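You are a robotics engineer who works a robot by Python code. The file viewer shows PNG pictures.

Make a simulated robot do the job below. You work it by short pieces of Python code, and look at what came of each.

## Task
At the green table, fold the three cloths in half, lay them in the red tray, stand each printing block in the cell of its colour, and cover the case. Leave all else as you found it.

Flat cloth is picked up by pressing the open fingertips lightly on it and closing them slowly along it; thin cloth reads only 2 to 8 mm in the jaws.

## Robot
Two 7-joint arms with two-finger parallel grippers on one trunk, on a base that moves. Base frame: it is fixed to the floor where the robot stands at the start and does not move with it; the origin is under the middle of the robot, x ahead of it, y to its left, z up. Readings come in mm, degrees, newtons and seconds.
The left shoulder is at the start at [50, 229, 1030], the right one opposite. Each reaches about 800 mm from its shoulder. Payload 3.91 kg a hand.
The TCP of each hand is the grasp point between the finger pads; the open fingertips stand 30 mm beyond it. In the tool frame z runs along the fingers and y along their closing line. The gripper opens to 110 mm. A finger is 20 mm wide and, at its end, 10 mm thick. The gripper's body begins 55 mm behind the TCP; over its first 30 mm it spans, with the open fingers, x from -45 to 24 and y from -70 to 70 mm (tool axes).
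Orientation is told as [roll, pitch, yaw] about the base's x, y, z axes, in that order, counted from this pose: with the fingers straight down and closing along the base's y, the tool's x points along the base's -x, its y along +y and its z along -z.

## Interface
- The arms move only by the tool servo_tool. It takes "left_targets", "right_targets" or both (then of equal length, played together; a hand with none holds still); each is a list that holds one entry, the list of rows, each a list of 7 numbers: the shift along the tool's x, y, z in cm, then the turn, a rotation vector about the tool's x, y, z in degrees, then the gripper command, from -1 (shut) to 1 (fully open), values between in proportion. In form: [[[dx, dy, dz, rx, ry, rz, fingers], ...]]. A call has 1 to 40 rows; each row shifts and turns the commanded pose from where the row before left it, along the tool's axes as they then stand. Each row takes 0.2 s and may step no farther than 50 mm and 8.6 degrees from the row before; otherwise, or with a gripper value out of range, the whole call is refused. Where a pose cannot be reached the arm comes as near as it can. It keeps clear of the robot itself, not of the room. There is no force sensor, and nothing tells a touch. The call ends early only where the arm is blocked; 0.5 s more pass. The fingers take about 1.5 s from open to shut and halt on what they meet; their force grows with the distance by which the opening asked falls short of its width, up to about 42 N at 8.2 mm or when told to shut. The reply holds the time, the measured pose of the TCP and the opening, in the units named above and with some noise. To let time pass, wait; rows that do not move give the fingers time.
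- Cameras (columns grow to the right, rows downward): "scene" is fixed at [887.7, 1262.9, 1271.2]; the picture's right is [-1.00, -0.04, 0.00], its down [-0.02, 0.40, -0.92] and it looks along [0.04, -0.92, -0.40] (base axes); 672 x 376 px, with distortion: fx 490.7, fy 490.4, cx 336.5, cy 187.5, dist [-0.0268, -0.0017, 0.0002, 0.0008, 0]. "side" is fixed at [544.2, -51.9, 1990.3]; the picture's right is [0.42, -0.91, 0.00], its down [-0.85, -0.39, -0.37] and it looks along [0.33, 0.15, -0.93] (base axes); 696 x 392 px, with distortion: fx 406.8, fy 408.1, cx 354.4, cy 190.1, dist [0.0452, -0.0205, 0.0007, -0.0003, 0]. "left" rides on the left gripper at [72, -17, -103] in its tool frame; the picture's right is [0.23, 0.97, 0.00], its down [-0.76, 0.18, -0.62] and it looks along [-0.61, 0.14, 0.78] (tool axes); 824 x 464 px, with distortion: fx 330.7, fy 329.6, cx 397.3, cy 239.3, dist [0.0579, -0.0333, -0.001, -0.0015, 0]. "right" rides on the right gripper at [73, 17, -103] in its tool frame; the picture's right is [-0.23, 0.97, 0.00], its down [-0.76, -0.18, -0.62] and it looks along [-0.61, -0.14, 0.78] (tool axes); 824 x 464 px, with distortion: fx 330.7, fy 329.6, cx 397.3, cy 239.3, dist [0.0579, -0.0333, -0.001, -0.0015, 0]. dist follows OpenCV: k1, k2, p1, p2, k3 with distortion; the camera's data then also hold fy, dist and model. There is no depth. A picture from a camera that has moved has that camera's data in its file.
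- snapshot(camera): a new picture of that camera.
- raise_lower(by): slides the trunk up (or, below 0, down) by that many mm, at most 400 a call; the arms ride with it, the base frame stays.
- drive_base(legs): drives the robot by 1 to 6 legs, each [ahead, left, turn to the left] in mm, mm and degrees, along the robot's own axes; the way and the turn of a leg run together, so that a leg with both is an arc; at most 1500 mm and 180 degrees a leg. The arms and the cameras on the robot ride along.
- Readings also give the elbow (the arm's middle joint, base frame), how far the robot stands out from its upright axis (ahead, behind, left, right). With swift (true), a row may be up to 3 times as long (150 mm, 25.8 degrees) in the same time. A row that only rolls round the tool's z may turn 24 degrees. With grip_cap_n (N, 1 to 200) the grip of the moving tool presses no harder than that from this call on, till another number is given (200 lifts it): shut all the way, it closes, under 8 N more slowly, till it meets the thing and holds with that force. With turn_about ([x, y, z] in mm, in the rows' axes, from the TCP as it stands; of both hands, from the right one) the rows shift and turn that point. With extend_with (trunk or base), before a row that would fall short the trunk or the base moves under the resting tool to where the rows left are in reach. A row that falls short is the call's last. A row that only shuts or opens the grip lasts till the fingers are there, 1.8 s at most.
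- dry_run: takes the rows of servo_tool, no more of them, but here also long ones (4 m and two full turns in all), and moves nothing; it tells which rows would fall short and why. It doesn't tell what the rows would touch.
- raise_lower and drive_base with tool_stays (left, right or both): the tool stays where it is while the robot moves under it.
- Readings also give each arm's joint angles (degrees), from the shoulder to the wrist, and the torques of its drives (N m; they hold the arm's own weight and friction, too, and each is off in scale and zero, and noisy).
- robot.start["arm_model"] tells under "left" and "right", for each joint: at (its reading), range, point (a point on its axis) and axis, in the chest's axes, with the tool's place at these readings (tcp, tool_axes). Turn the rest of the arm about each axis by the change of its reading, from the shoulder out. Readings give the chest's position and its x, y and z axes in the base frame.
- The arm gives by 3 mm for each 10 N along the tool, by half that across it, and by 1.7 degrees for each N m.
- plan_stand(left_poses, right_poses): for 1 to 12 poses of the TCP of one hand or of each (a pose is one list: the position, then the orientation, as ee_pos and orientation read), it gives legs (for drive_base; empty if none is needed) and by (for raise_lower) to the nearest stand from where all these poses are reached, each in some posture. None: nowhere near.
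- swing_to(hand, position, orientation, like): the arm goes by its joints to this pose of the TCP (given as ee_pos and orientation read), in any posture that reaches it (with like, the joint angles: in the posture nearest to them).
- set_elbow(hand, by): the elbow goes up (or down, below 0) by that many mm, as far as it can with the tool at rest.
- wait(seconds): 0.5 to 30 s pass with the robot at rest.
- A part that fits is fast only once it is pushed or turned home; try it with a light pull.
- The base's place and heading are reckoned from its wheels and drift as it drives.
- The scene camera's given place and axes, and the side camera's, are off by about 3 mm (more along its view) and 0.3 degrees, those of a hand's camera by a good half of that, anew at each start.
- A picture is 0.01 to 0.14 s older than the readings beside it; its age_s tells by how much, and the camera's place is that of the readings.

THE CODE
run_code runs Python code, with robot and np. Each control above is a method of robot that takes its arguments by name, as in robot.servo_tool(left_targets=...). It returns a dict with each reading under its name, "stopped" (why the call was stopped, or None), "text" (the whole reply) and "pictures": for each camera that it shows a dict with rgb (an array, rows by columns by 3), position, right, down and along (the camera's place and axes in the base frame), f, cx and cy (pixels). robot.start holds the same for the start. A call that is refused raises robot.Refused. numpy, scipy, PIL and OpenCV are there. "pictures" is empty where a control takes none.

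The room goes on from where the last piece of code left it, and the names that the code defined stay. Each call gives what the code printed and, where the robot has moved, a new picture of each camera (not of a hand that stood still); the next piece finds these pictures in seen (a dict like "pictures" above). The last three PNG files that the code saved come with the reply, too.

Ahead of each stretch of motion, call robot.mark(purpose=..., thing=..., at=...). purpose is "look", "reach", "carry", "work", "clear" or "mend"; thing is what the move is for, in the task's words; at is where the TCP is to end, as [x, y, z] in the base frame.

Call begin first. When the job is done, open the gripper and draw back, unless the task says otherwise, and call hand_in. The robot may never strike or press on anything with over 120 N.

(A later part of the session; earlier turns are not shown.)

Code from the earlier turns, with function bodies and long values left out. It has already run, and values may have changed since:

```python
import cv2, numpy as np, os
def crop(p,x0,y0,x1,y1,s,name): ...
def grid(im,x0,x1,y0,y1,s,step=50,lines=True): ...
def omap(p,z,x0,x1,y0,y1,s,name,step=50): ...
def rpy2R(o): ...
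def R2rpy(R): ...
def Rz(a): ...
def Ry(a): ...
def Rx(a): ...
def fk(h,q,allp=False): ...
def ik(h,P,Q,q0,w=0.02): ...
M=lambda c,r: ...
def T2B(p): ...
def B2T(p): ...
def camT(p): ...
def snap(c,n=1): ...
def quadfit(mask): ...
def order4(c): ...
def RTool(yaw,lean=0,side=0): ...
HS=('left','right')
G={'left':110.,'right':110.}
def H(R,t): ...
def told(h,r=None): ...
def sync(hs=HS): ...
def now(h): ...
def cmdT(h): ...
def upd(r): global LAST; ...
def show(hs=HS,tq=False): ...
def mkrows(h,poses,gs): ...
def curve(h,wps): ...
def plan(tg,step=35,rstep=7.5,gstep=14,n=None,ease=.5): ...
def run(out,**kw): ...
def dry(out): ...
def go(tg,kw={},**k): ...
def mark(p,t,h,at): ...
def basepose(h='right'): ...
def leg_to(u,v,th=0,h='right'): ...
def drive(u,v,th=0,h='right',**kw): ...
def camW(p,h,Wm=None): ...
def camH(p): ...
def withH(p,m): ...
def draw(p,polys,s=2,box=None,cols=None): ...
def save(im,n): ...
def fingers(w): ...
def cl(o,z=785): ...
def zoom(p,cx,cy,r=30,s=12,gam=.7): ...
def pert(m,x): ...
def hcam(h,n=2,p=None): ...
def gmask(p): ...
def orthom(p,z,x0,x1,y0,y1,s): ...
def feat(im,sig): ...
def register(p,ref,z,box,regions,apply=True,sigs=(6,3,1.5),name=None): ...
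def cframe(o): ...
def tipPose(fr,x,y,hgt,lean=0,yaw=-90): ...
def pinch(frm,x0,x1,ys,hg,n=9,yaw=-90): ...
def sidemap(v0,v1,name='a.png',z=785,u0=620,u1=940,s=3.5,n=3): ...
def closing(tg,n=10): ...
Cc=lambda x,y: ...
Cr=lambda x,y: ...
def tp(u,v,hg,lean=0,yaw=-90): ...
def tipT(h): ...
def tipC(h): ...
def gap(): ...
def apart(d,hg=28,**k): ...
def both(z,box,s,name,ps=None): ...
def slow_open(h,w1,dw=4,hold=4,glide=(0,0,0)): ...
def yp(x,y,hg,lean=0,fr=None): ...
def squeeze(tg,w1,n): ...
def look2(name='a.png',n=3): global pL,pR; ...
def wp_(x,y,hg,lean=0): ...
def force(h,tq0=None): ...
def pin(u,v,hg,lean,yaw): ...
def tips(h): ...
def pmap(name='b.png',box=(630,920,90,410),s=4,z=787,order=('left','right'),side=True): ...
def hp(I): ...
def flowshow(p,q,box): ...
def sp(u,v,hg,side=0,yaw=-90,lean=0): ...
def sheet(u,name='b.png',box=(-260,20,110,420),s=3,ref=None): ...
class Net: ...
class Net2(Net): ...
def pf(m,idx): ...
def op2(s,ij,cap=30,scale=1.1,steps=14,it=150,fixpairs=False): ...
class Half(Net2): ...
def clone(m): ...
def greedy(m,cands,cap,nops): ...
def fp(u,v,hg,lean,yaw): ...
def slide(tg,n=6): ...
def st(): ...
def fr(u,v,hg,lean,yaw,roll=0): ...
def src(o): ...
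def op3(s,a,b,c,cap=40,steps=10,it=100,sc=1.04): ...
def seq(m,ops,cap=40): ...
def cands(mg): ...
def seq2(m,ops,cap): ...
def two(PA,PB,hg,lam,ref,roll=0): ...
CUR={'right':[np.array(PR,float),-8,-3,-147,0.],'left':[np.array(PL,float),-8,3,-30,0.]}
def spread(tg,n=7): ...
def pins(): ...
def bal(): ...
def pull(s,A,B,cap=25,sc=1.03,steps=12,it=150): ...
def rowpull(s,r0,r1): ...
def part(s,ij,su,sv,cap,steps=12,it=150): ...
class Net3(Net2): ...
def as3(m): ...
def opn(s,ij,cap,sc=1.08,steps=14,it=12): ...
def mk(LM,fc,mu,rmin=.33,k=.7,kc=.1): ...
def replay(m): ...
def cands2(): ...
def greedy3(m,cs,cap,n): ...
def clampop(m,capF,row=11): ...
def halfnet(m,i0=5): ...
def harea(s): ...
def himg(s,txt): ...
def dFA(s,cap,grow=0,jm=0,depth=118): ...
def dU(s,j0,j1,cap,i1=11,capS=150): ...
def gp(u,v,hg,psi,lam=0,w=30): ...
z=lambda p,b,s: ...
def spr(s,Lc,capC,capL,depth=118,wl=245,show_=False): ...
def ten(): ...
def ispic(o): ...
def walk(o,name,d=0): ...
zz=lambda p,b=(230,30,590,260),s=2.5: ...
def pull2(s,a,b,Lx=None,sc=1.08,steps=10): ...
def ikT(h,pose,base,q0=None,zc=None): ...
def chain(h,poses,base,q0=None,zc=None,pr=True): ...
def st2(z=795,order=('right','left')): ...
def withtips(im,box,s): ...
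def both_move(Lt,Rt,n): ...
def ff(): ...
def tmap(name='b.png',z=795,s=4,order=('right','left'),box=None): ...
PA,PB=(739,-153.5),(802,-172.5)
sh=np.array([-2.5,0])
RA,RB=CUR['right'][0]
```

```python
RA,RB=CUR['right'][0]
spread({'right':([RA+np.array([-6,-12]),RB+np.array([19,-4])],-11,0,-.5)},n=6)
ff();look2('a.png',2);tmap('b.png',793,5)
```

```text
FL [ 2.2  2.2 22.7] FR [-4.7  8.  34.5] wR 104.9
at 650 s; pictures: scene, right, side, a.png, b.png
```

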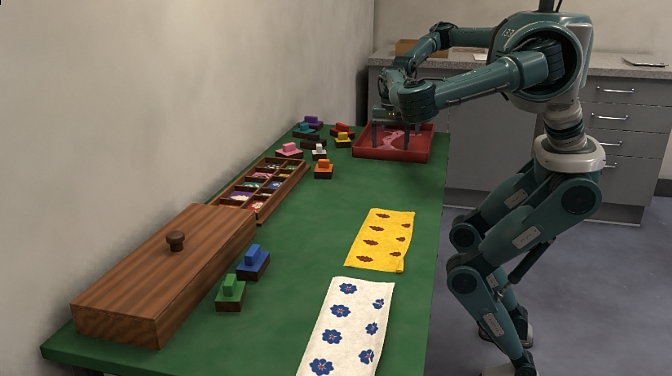

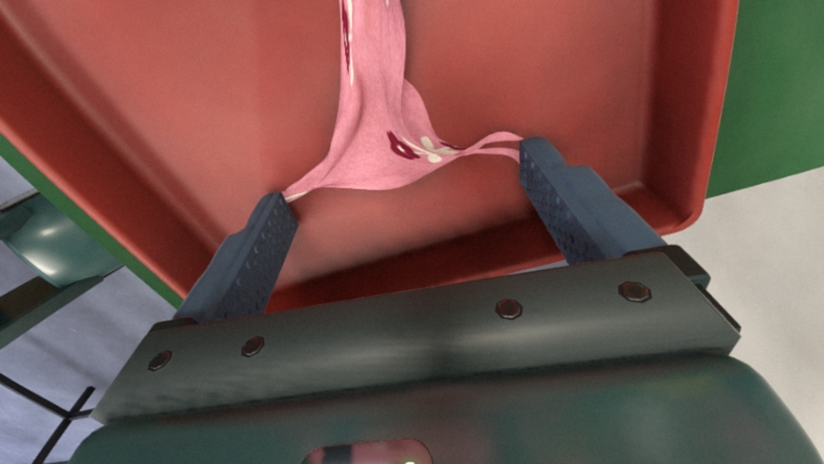

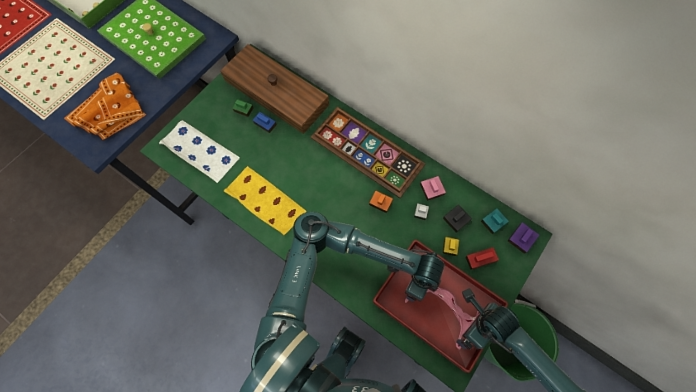

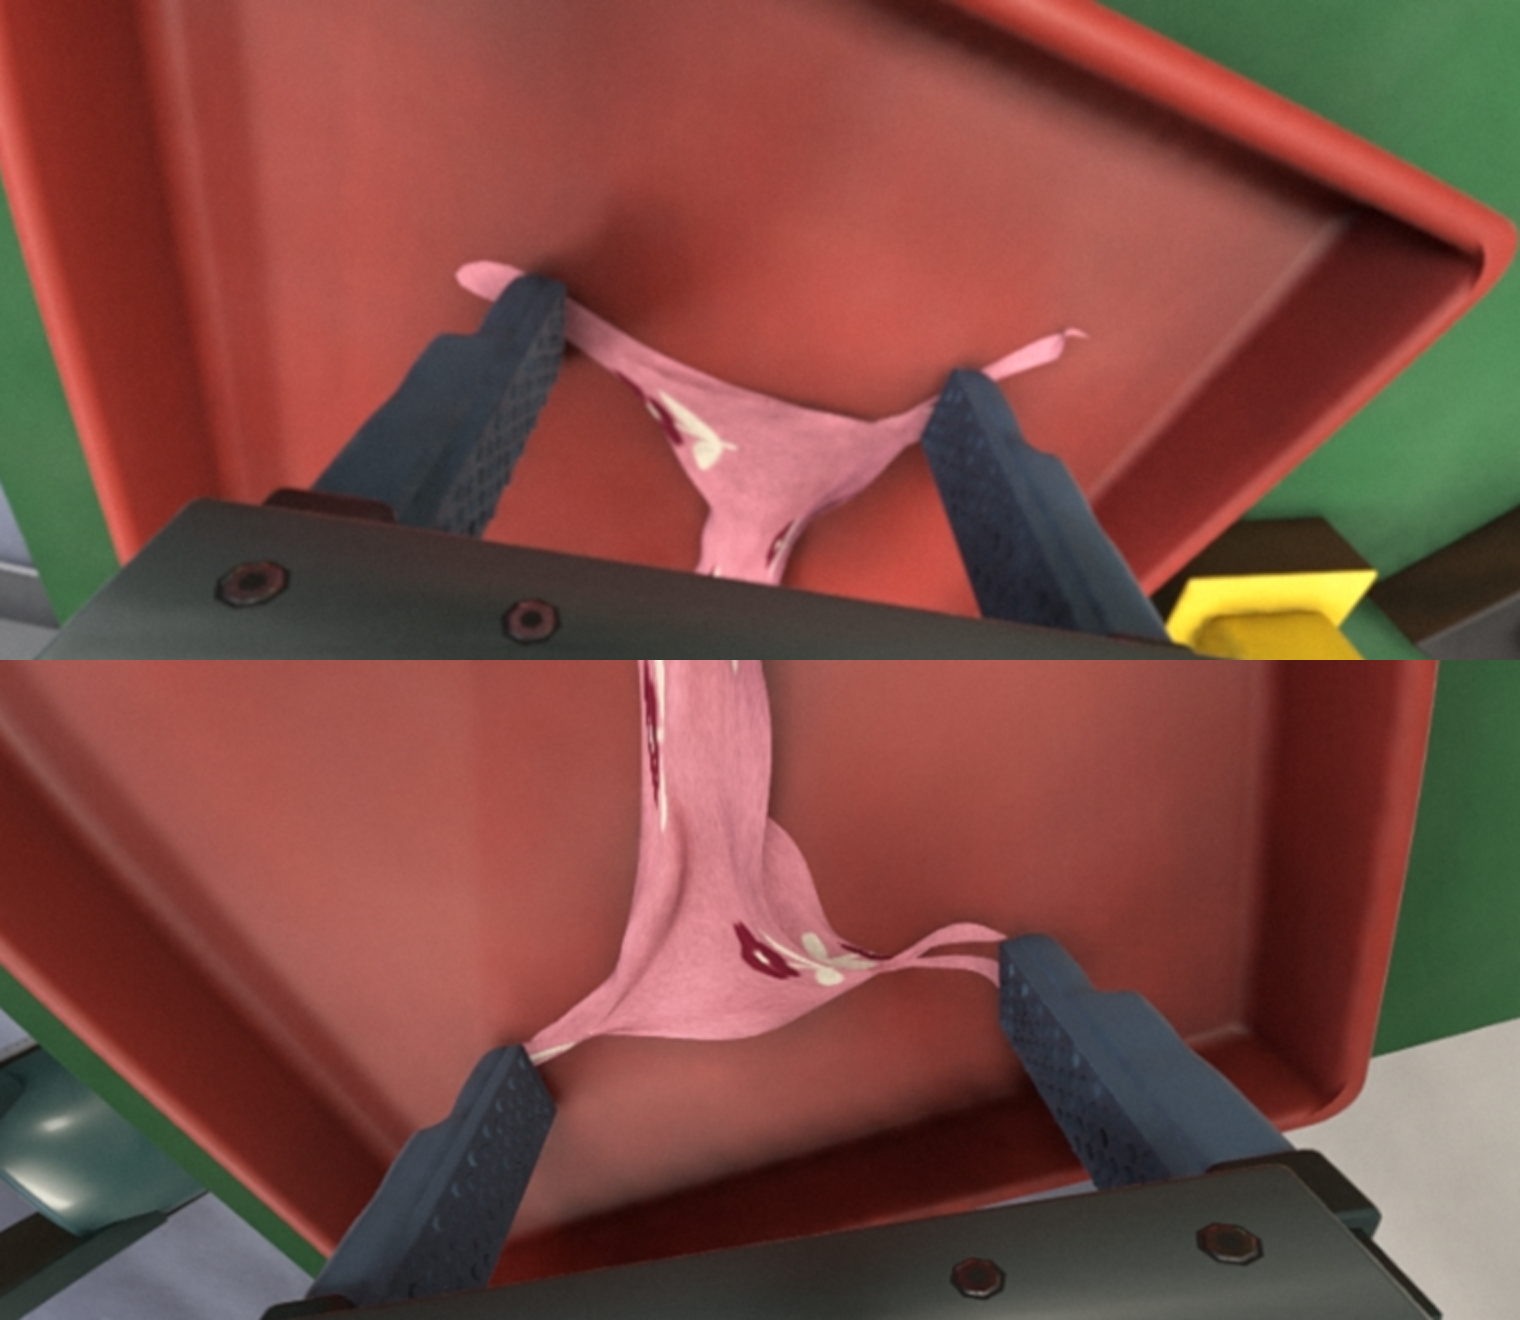

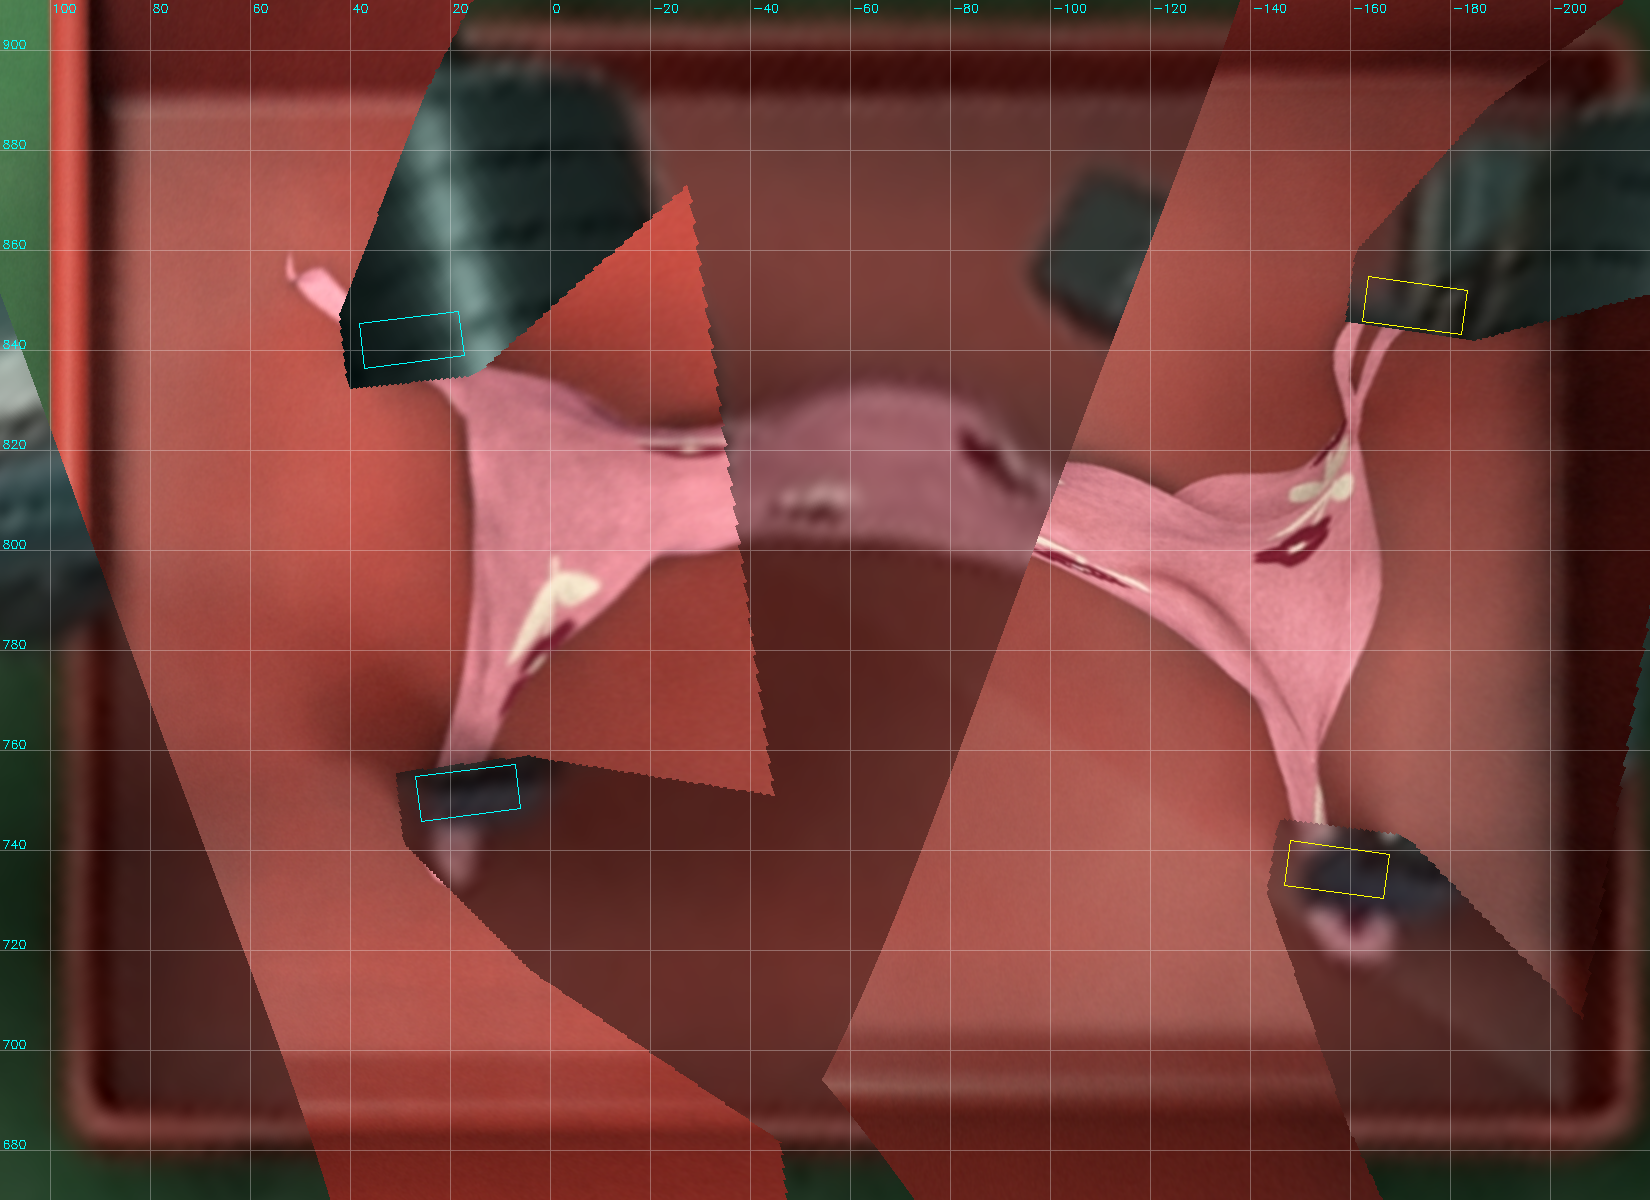

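```python
mark('mend','pink cloth: smooth it out to its full length','left',[795,50,805])
LA,LB=CUR['left'][0];print(LA,LB,CUR['right'][0])
spread({'left':([LA,LB],-11,0,0)},n=2)
spread({'left':([LA+np.array([-7,34]),LB+np.array([5,22])],-11,0,0),'right':(CUR['right'][0],-11,0,0)},n=7)
ff();look2('a.png',2);tmap('b.png',793,5)
```

```text
[750.2  17.2] [840.1  27.5] [[ 735.7 -165.2]
 [ 849.7 -179. ]]
FL [-2.1 -9.3 39.2] FR [-0.7  9.5 32.6] wR 105.1
at 655 s; pictures: scene, left, side, a.png, b.png
```

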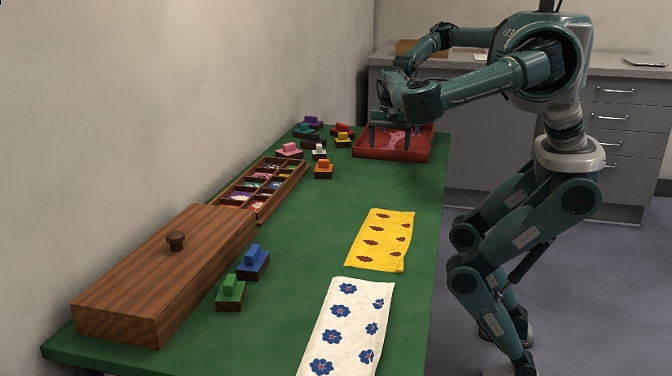

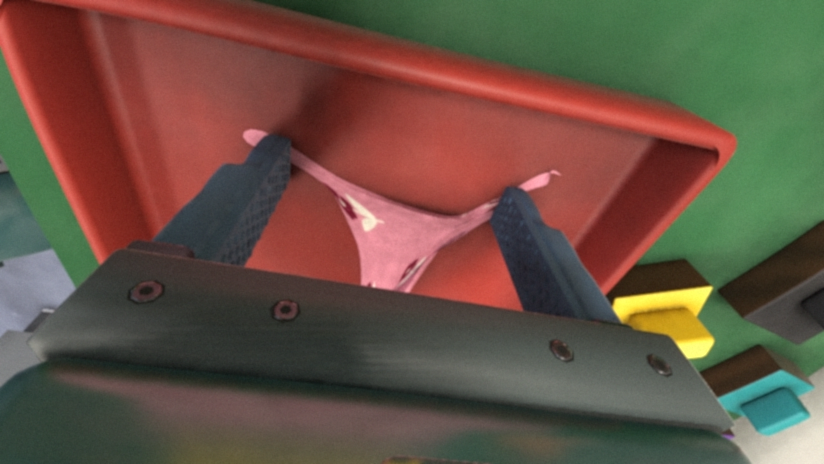

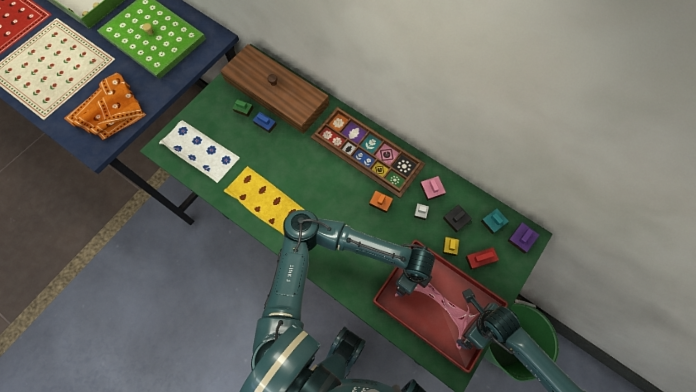

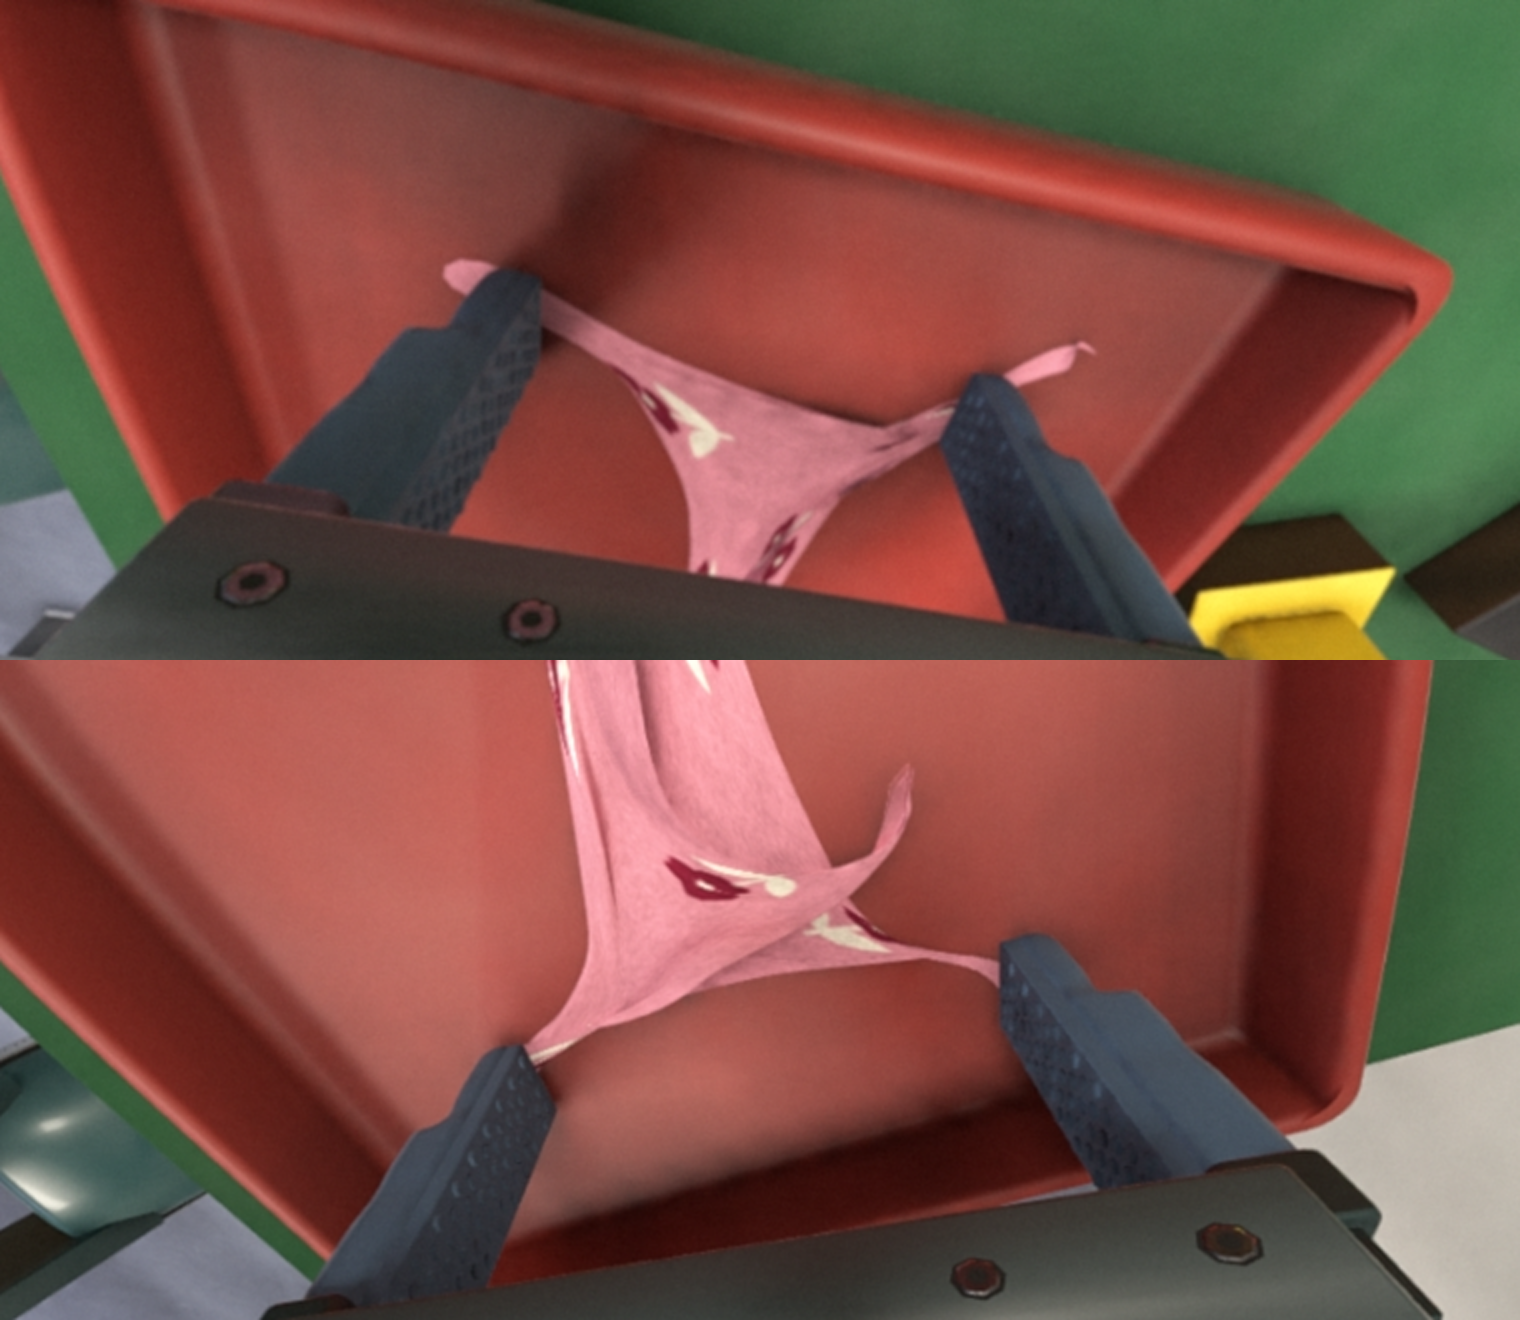

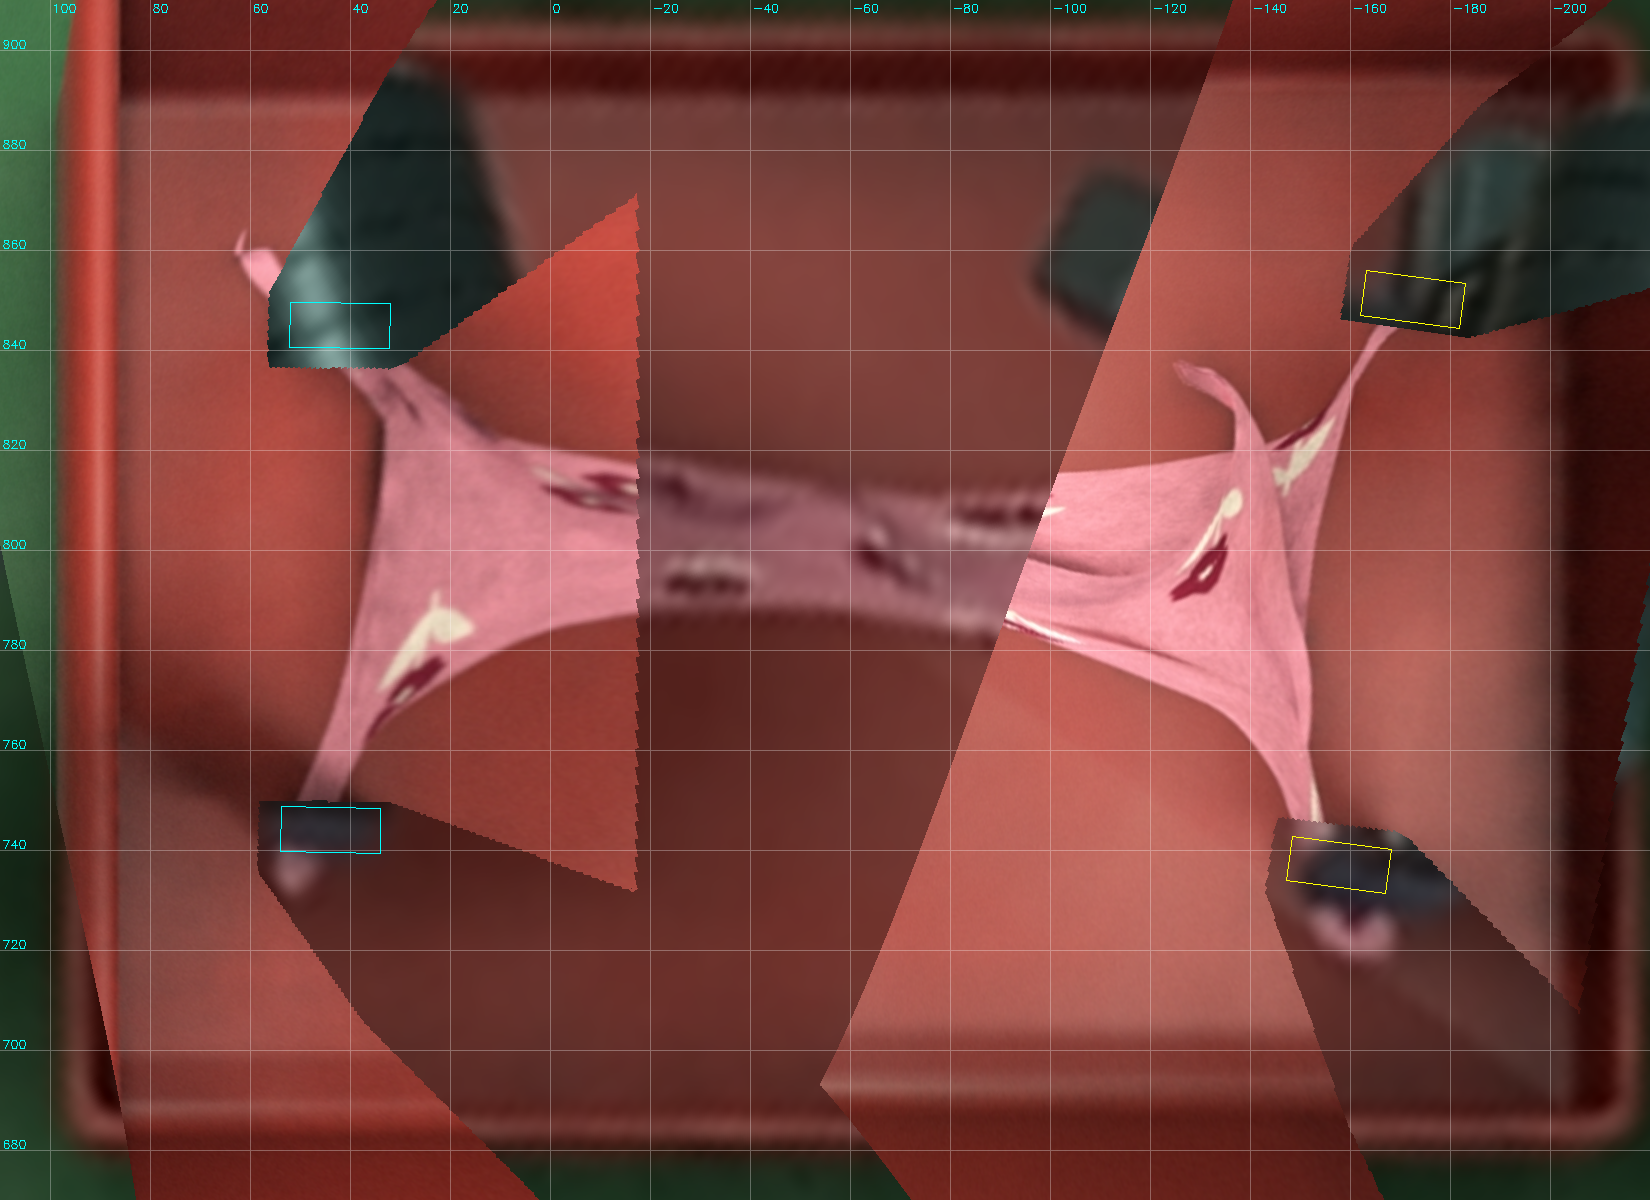

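```python
b=basepose();print(b)
for yaw0,yaw1 in [(-100,-270),(-100,90)]:
    print(yaw1)
    ys=np.linspace(yaw0,yaw1,6)
    chain('right',[gp(795,-165+100*i/5,60,y) for i,y in enumerate(ys)]+[gp(795,-65,5,yaw1),gp(755,-65,5,yaw1),gp(760,-170,5,yaw1)],b)
print(robot.start['arm_model']['right'])
```

```text
(np.float64(376.0752628001192), np.float64(-50.81523841490793), np.float64(-0.11485557004009668))
-270
right [ 795. -165.  875.] [ 94.  35. -98. 109. -89.  83.  -7.] 0.0 0.0
right [ 795. -145.  875.] [ 94.  32. -98. 107. -89.  83.  29.] 0.0 0.0
right [ 795. -125.  875.] [ 94.  28. -98. 105. -89.  83.  65.] 0.0 0.0
right [ 795. -105.  875.] [ 94.  25. -98. 103. -88.  83. 100.] 0.0 0.0
right [795. -85. 875.] [ 94.  21. -99. 101. -88.  82. 136.] 0.0 0.0
right [795. -65. 875.] [ 94.  17. -99.  99. -87.  82. 171.] 0.0 0.0
right [795. -65. 820.] [  89.   17. -103.   97.  -93.   77.  171.] 0.0 0.0
right [755. -65. 820.] [  63.   17.  -75.  106. -114.  102.  172.] 0.0 0.0
right [ 760. -170.  820.] [  61.   36.  -71.  115. -111.  100.  163.] 0.0 0.0
90
right [ 795. -165.  875.] [ 94.  35. -98. 109. -89.  83.  -7.] 0.0 0.0
right [ 795. -145.  875.] [ 93.  32. -98. 107. -89.  83. -43.] 0.0 0.0
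right [ 795. -125.  875.] [ 93.  28. -98. 105. -89.  83. -79.] 0.0 0.0
right [ 795. -105.  875.] [  93.   25.  -97.  103.  -89.   84. -116.] 0.0 0.0
right [795. -85. 875.] [  92.   21.  -97.  101.  -89.   84. -152.] 0.0 0.0
right [795. -65. 875.] [ 101.   16. -106.  108.  -90.   75. -172.] 31.9 8.7
right [795. -65. 820.] [ 105.   11. -121.  106.  -90.   59. -172.] 26.7 7.9
right [755. -65. 820.] [ 103.   12. -118.  110.  -90.   63. -172.] 14.7 4.2
right [ 760. -170.  820.] [ 123.   14. -146.  123.  -90.   36. -172.] 23.2 6.8
{'at': [88.37, 57.61, -58.51, 123.1, -73.17, 115.51, -110.4], 'range': [[-66.0, 170.0], [-23.0, 147.0], [-147.0, 147.0], [2.0, 144.0], [-164.0, 164.0], [-115.0, 115.0], [-172.0, 172.0]], 'point': [[50.0, -164.6, 0.0], [50.0, -229.0, 0.0], [99.8, -307.5, -1.4], [230.7, -481.6, 5.3], [278.7, -409.8, 51.7], [344.6, -237.7, 139.1], [344.5, -237.8, 84.1]], 'axis': [[0.0, -1.0, 0.0], [-0.0285, 0.0, -0.9996], [0.5354, -0.8445, -0.0153], [-0.4166, -0.2798, 0.865], [0.3231, 0.8438, 0.4285], [-0.9339, 0.3574, 0.0005], [-0.0013, -0.0021, -1.0]], 'slides': [False, False, False, False, False, False, False], 'tcp': [344.3, -238.1, -50.9], 'tool_axes': [[-1.0, 0.0095, 0.0013], [0.0095, 1.0, -0.0021], [-0.0013, -0.0021, -1.0]]}
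at 655 s; pictures: none, as the robot has not moved
```

```python
mark('mend','pink cloth: spread its gathered waist','right',[800,-70,850])
act=sorted([np.mean(q,0)[:2] for q in tips('right')],key=lambda a:a[0]);ref=CUR['right'][3];print(ref)
c=(act[0]+act[1])/2
wp=[two(act[0],act[1],7,0,ref),two(act[0],act[1],30,0,ref),gp(c[0],c[1]+3,52,-125,0,85),gp(797,-150,58,-190,0,55),gp(800,-110,50,-250,0,30),gp(802,-75,38,-263,0,20)]
pl=plan({'right':wp},step=25,rstep=8,gstep=14);r=dry(pl)
if 'every row' in r['text']:
    run(pl);show();look2('a.png',2);tmap('b.png',793,5)
```

```text
-96.90385647167251
27 rows: every row is in reach
left T [796.4  47.5 823.4] rpy [  0.6  -0.3 -91.4] lag [ 2.2 -2.9 19.4] w 92.5 q [ 72.8  34.1 -84.4 106.9  74.9 -89.7 -18.4] elb [ 690.  330. 1017.] 
right T [799.5 -75.7 852.1] rpy [-0.2  0.  97.2] lag [-2.5 -0.7 -0.9] w 19.6 q [ 88.9  19.1 -98.3  98.9 -92.4  81.7 162.6] elb [ 729. -363. 1085.] 
t 661.1 chest [ 378.1  -51.8 1093.9]
at 663 s; pictures: scene, right, side, a.png, b.png
```

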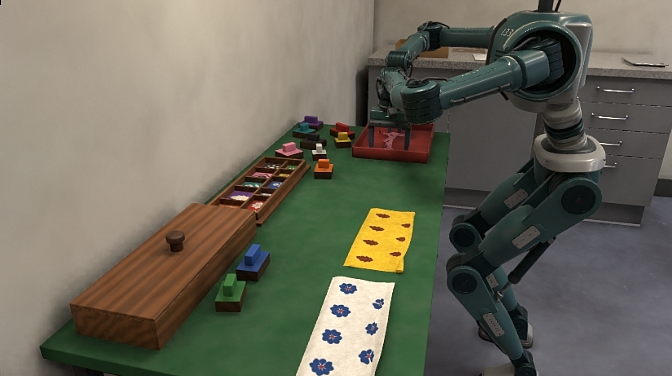

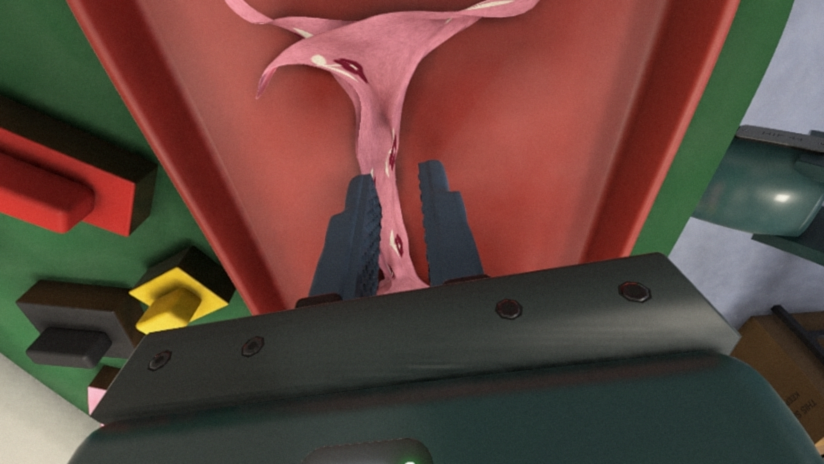

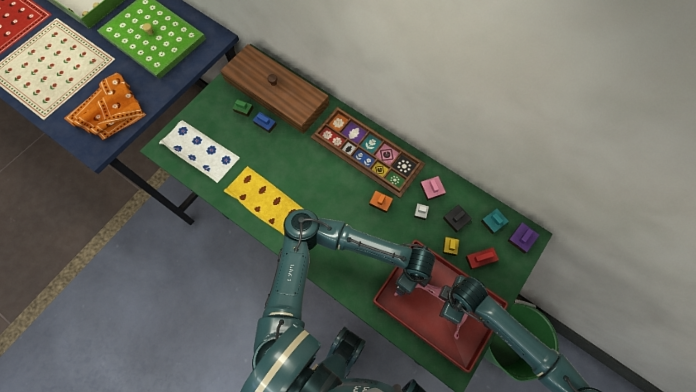

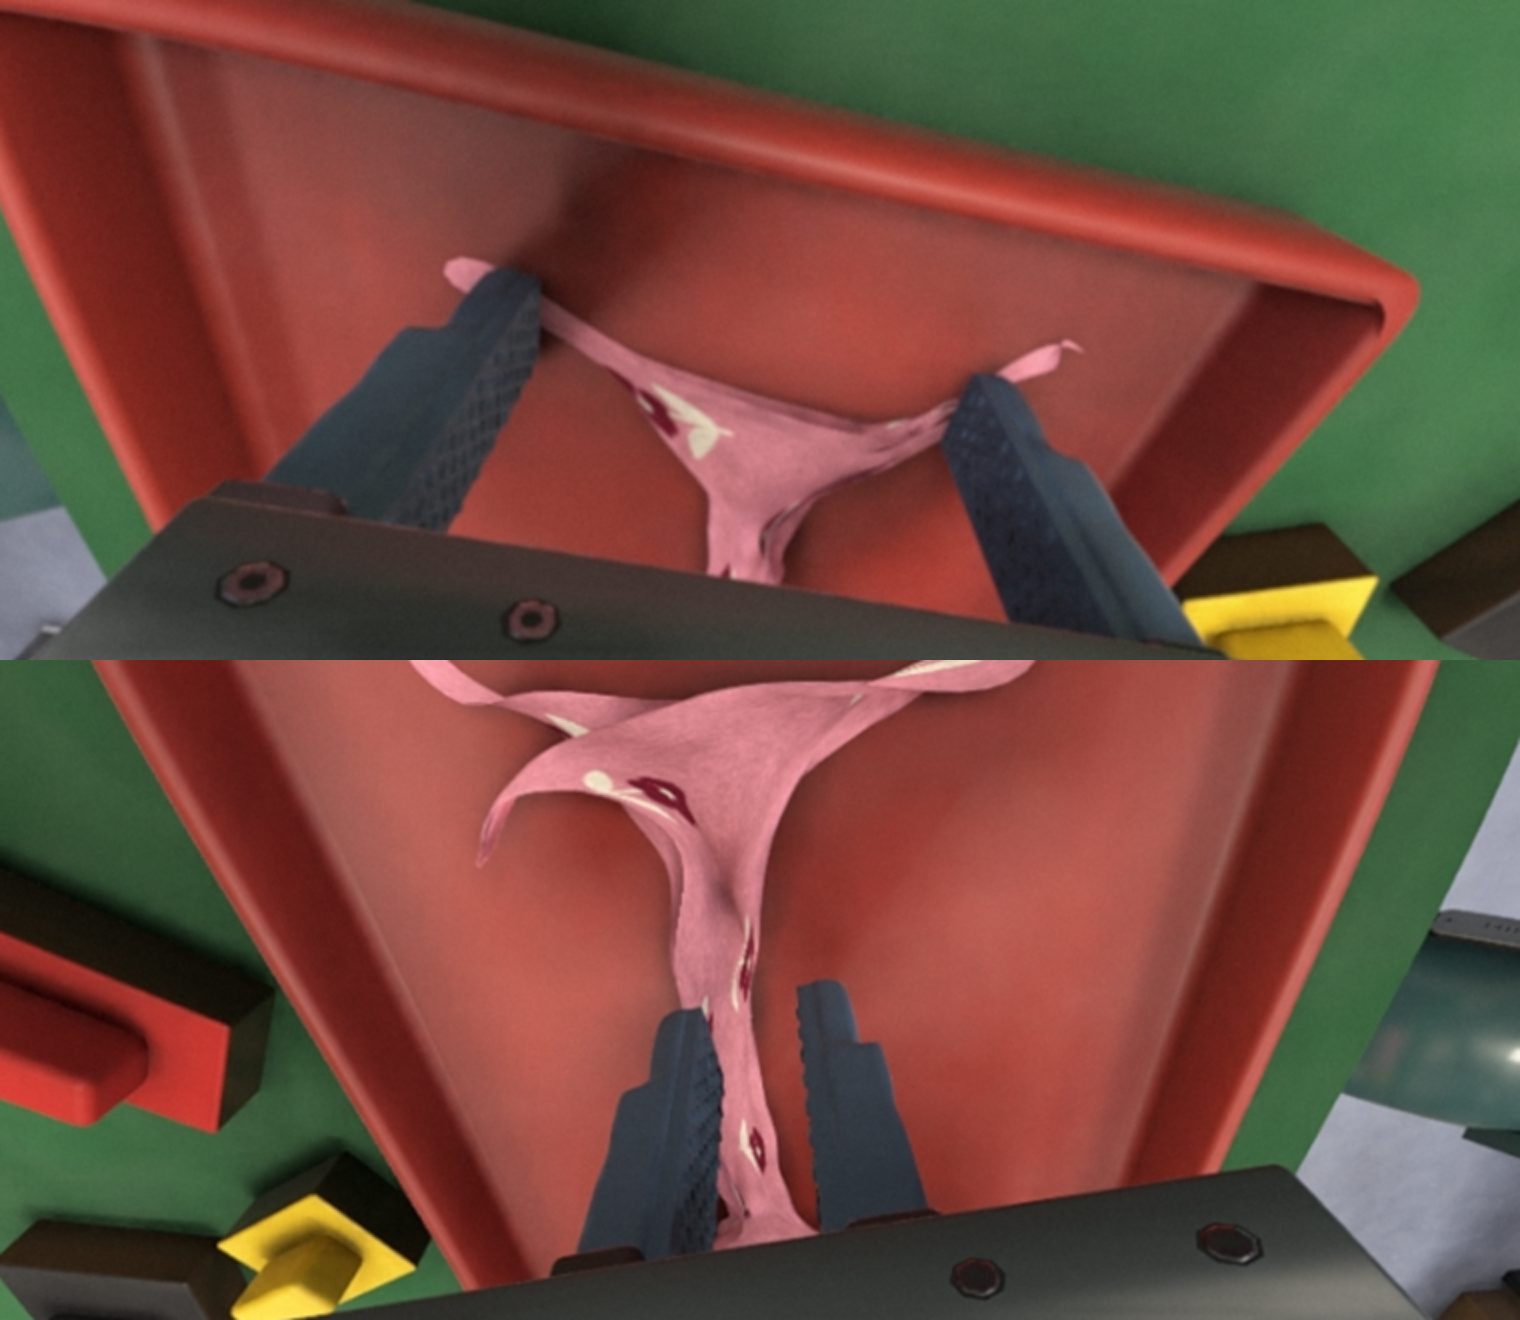

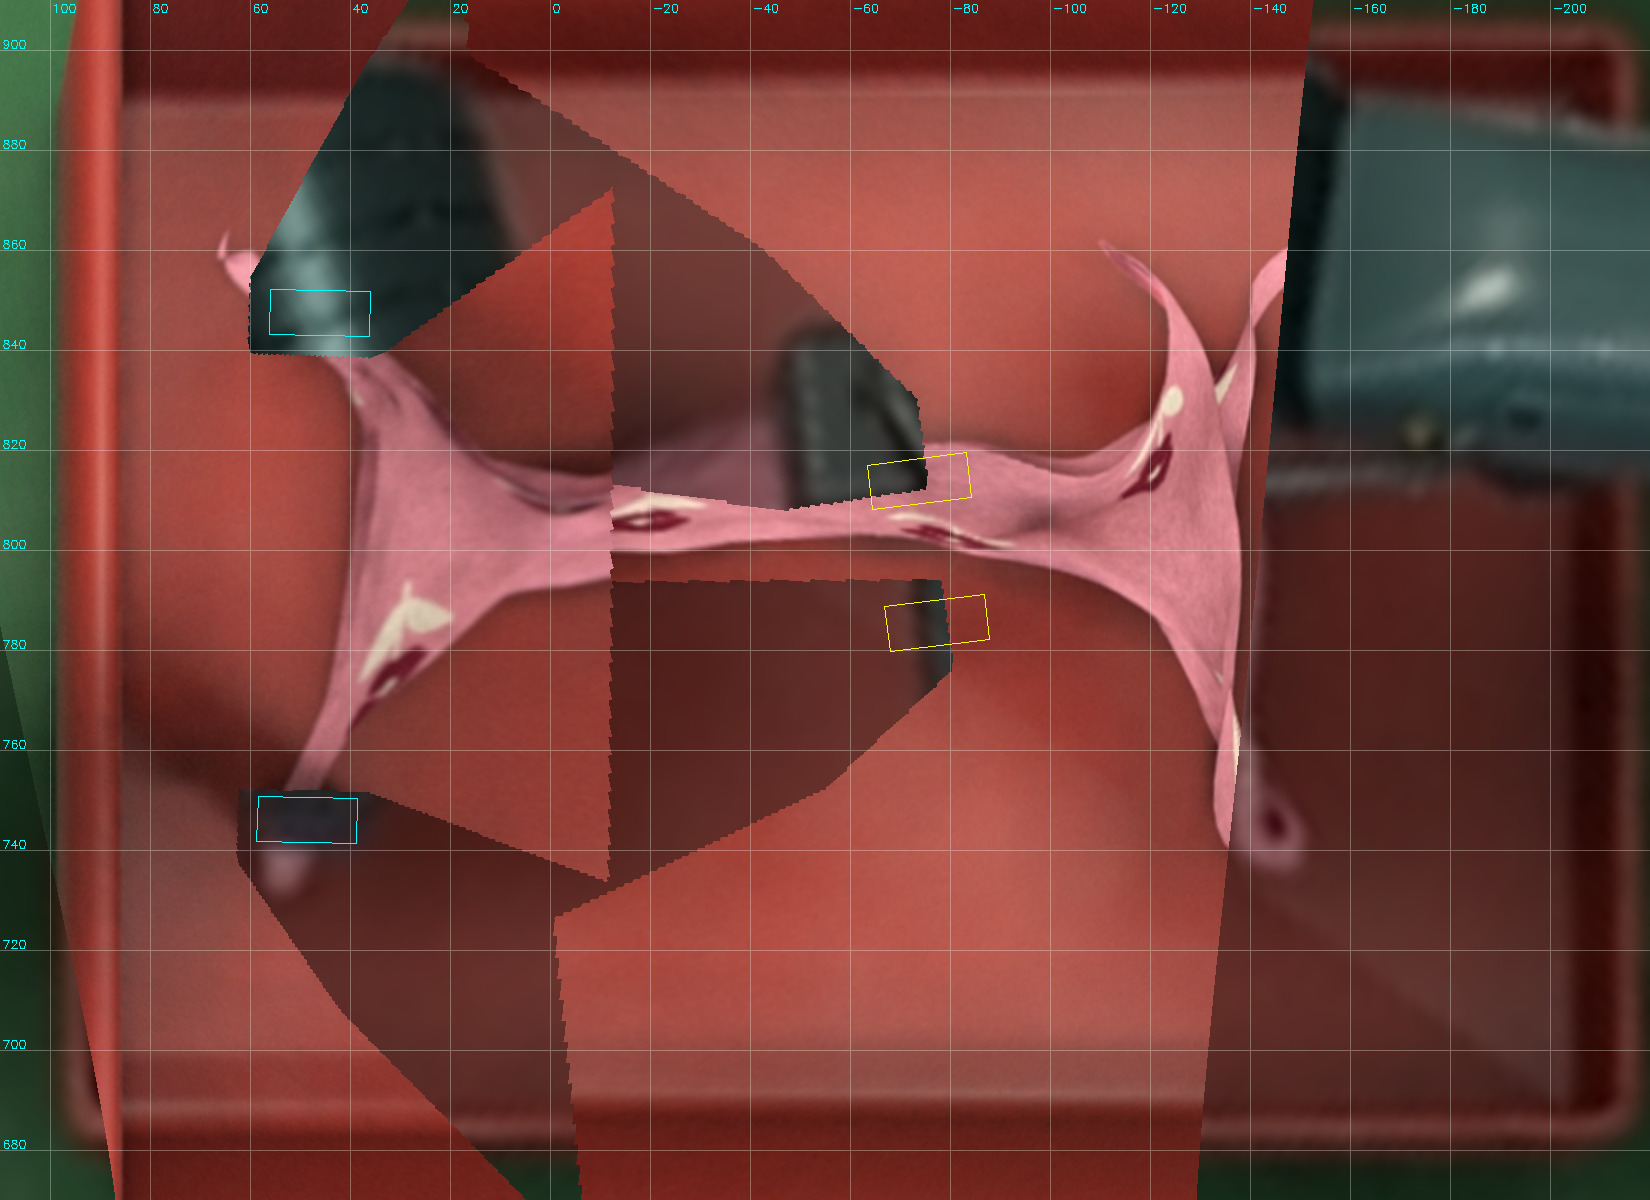

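```python
ref=-263.
def station(cB,w,psi):
    d=np.array([-np.sin(np.radians(psi)),np.cos(np.radians(psi))]);d=d*np.sign(d[0]);return np.array([np.array(cB)-d*(w+8.5),cB],float)
cB=np.array([822.5,-62.]);P=station(cB,9,ref);print(P)
go({'right':[two(*P,20,0,ref),two(*P,9,0,ref)]},step=12,gstep=8,ease=.3)
CUR['right']=[P,9,0,ref,0]
spread({'right':(P,-10,0,0)},n=3)
ff();show(['right']);look2('a.png',2)
```

```text
[[805.1 -64.1]
 [822.5 -62. ]]
FL [ 2.4  3.1 39.6] FR [-7.4 -8.5 34.7] wR 8.5
right T [812.  -62.8 824.5] rpy [-0.5  0.1 97.4] lag [-1.8  0.3 19.5] w 8.5 q [ 85.7  15.7 -99.6  92.7 -94.9  79.5 160.3] elb [ 732. -345. 1068.] 
t 667.9 chest [ 375.8  -51.8 1094.7]
at 668 s; pictures: scene, right, side, a.png
```

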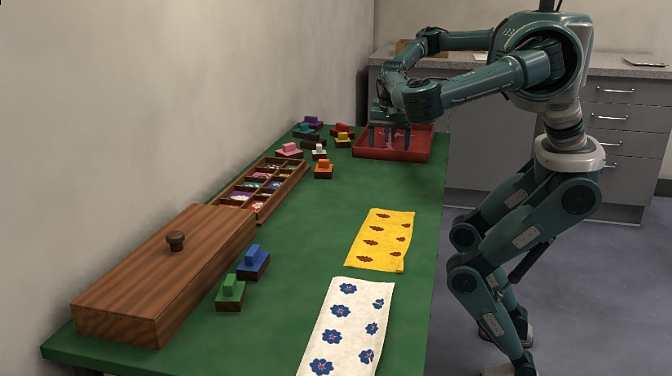

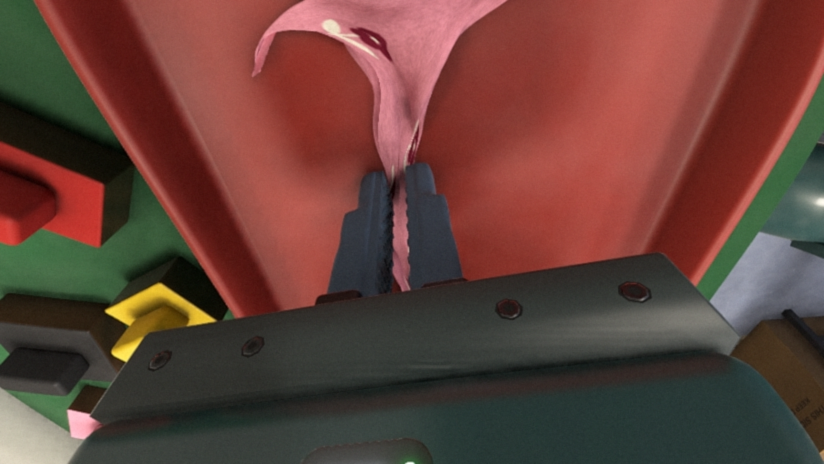

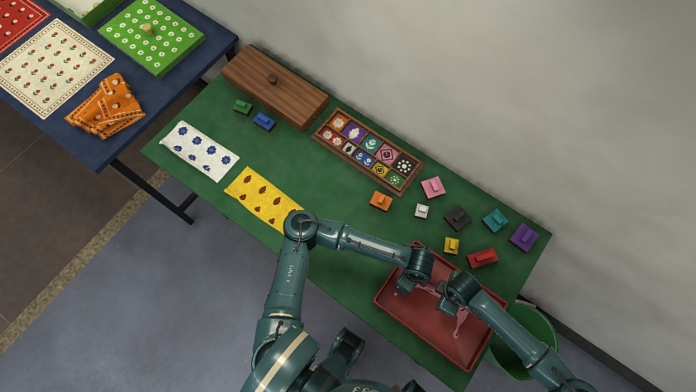

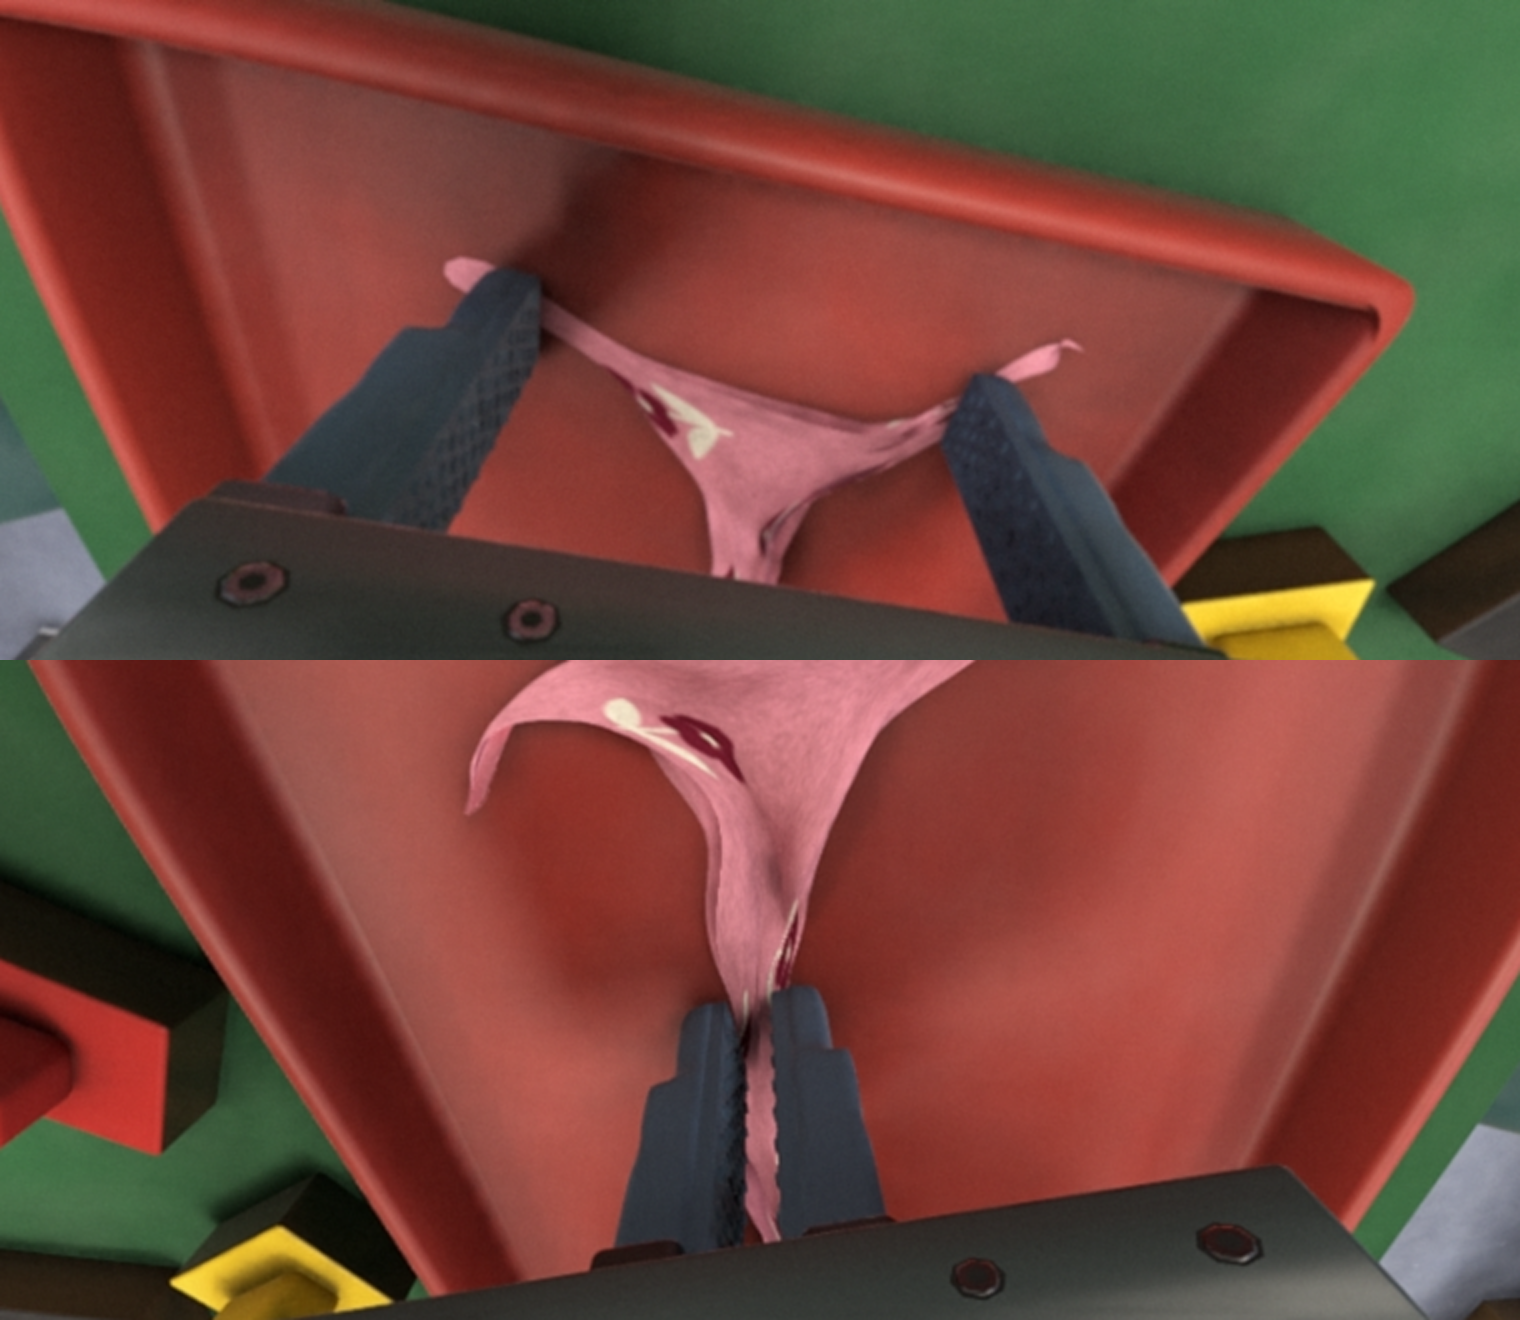

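```python
pR=hcam('right',6);crop(pR,340,110,460,230,9,'a.png');tmap('b.png',794,10,box=(770,860,-130,-30))
```

```text
at 672 s; pictures: a.png, b.png
```

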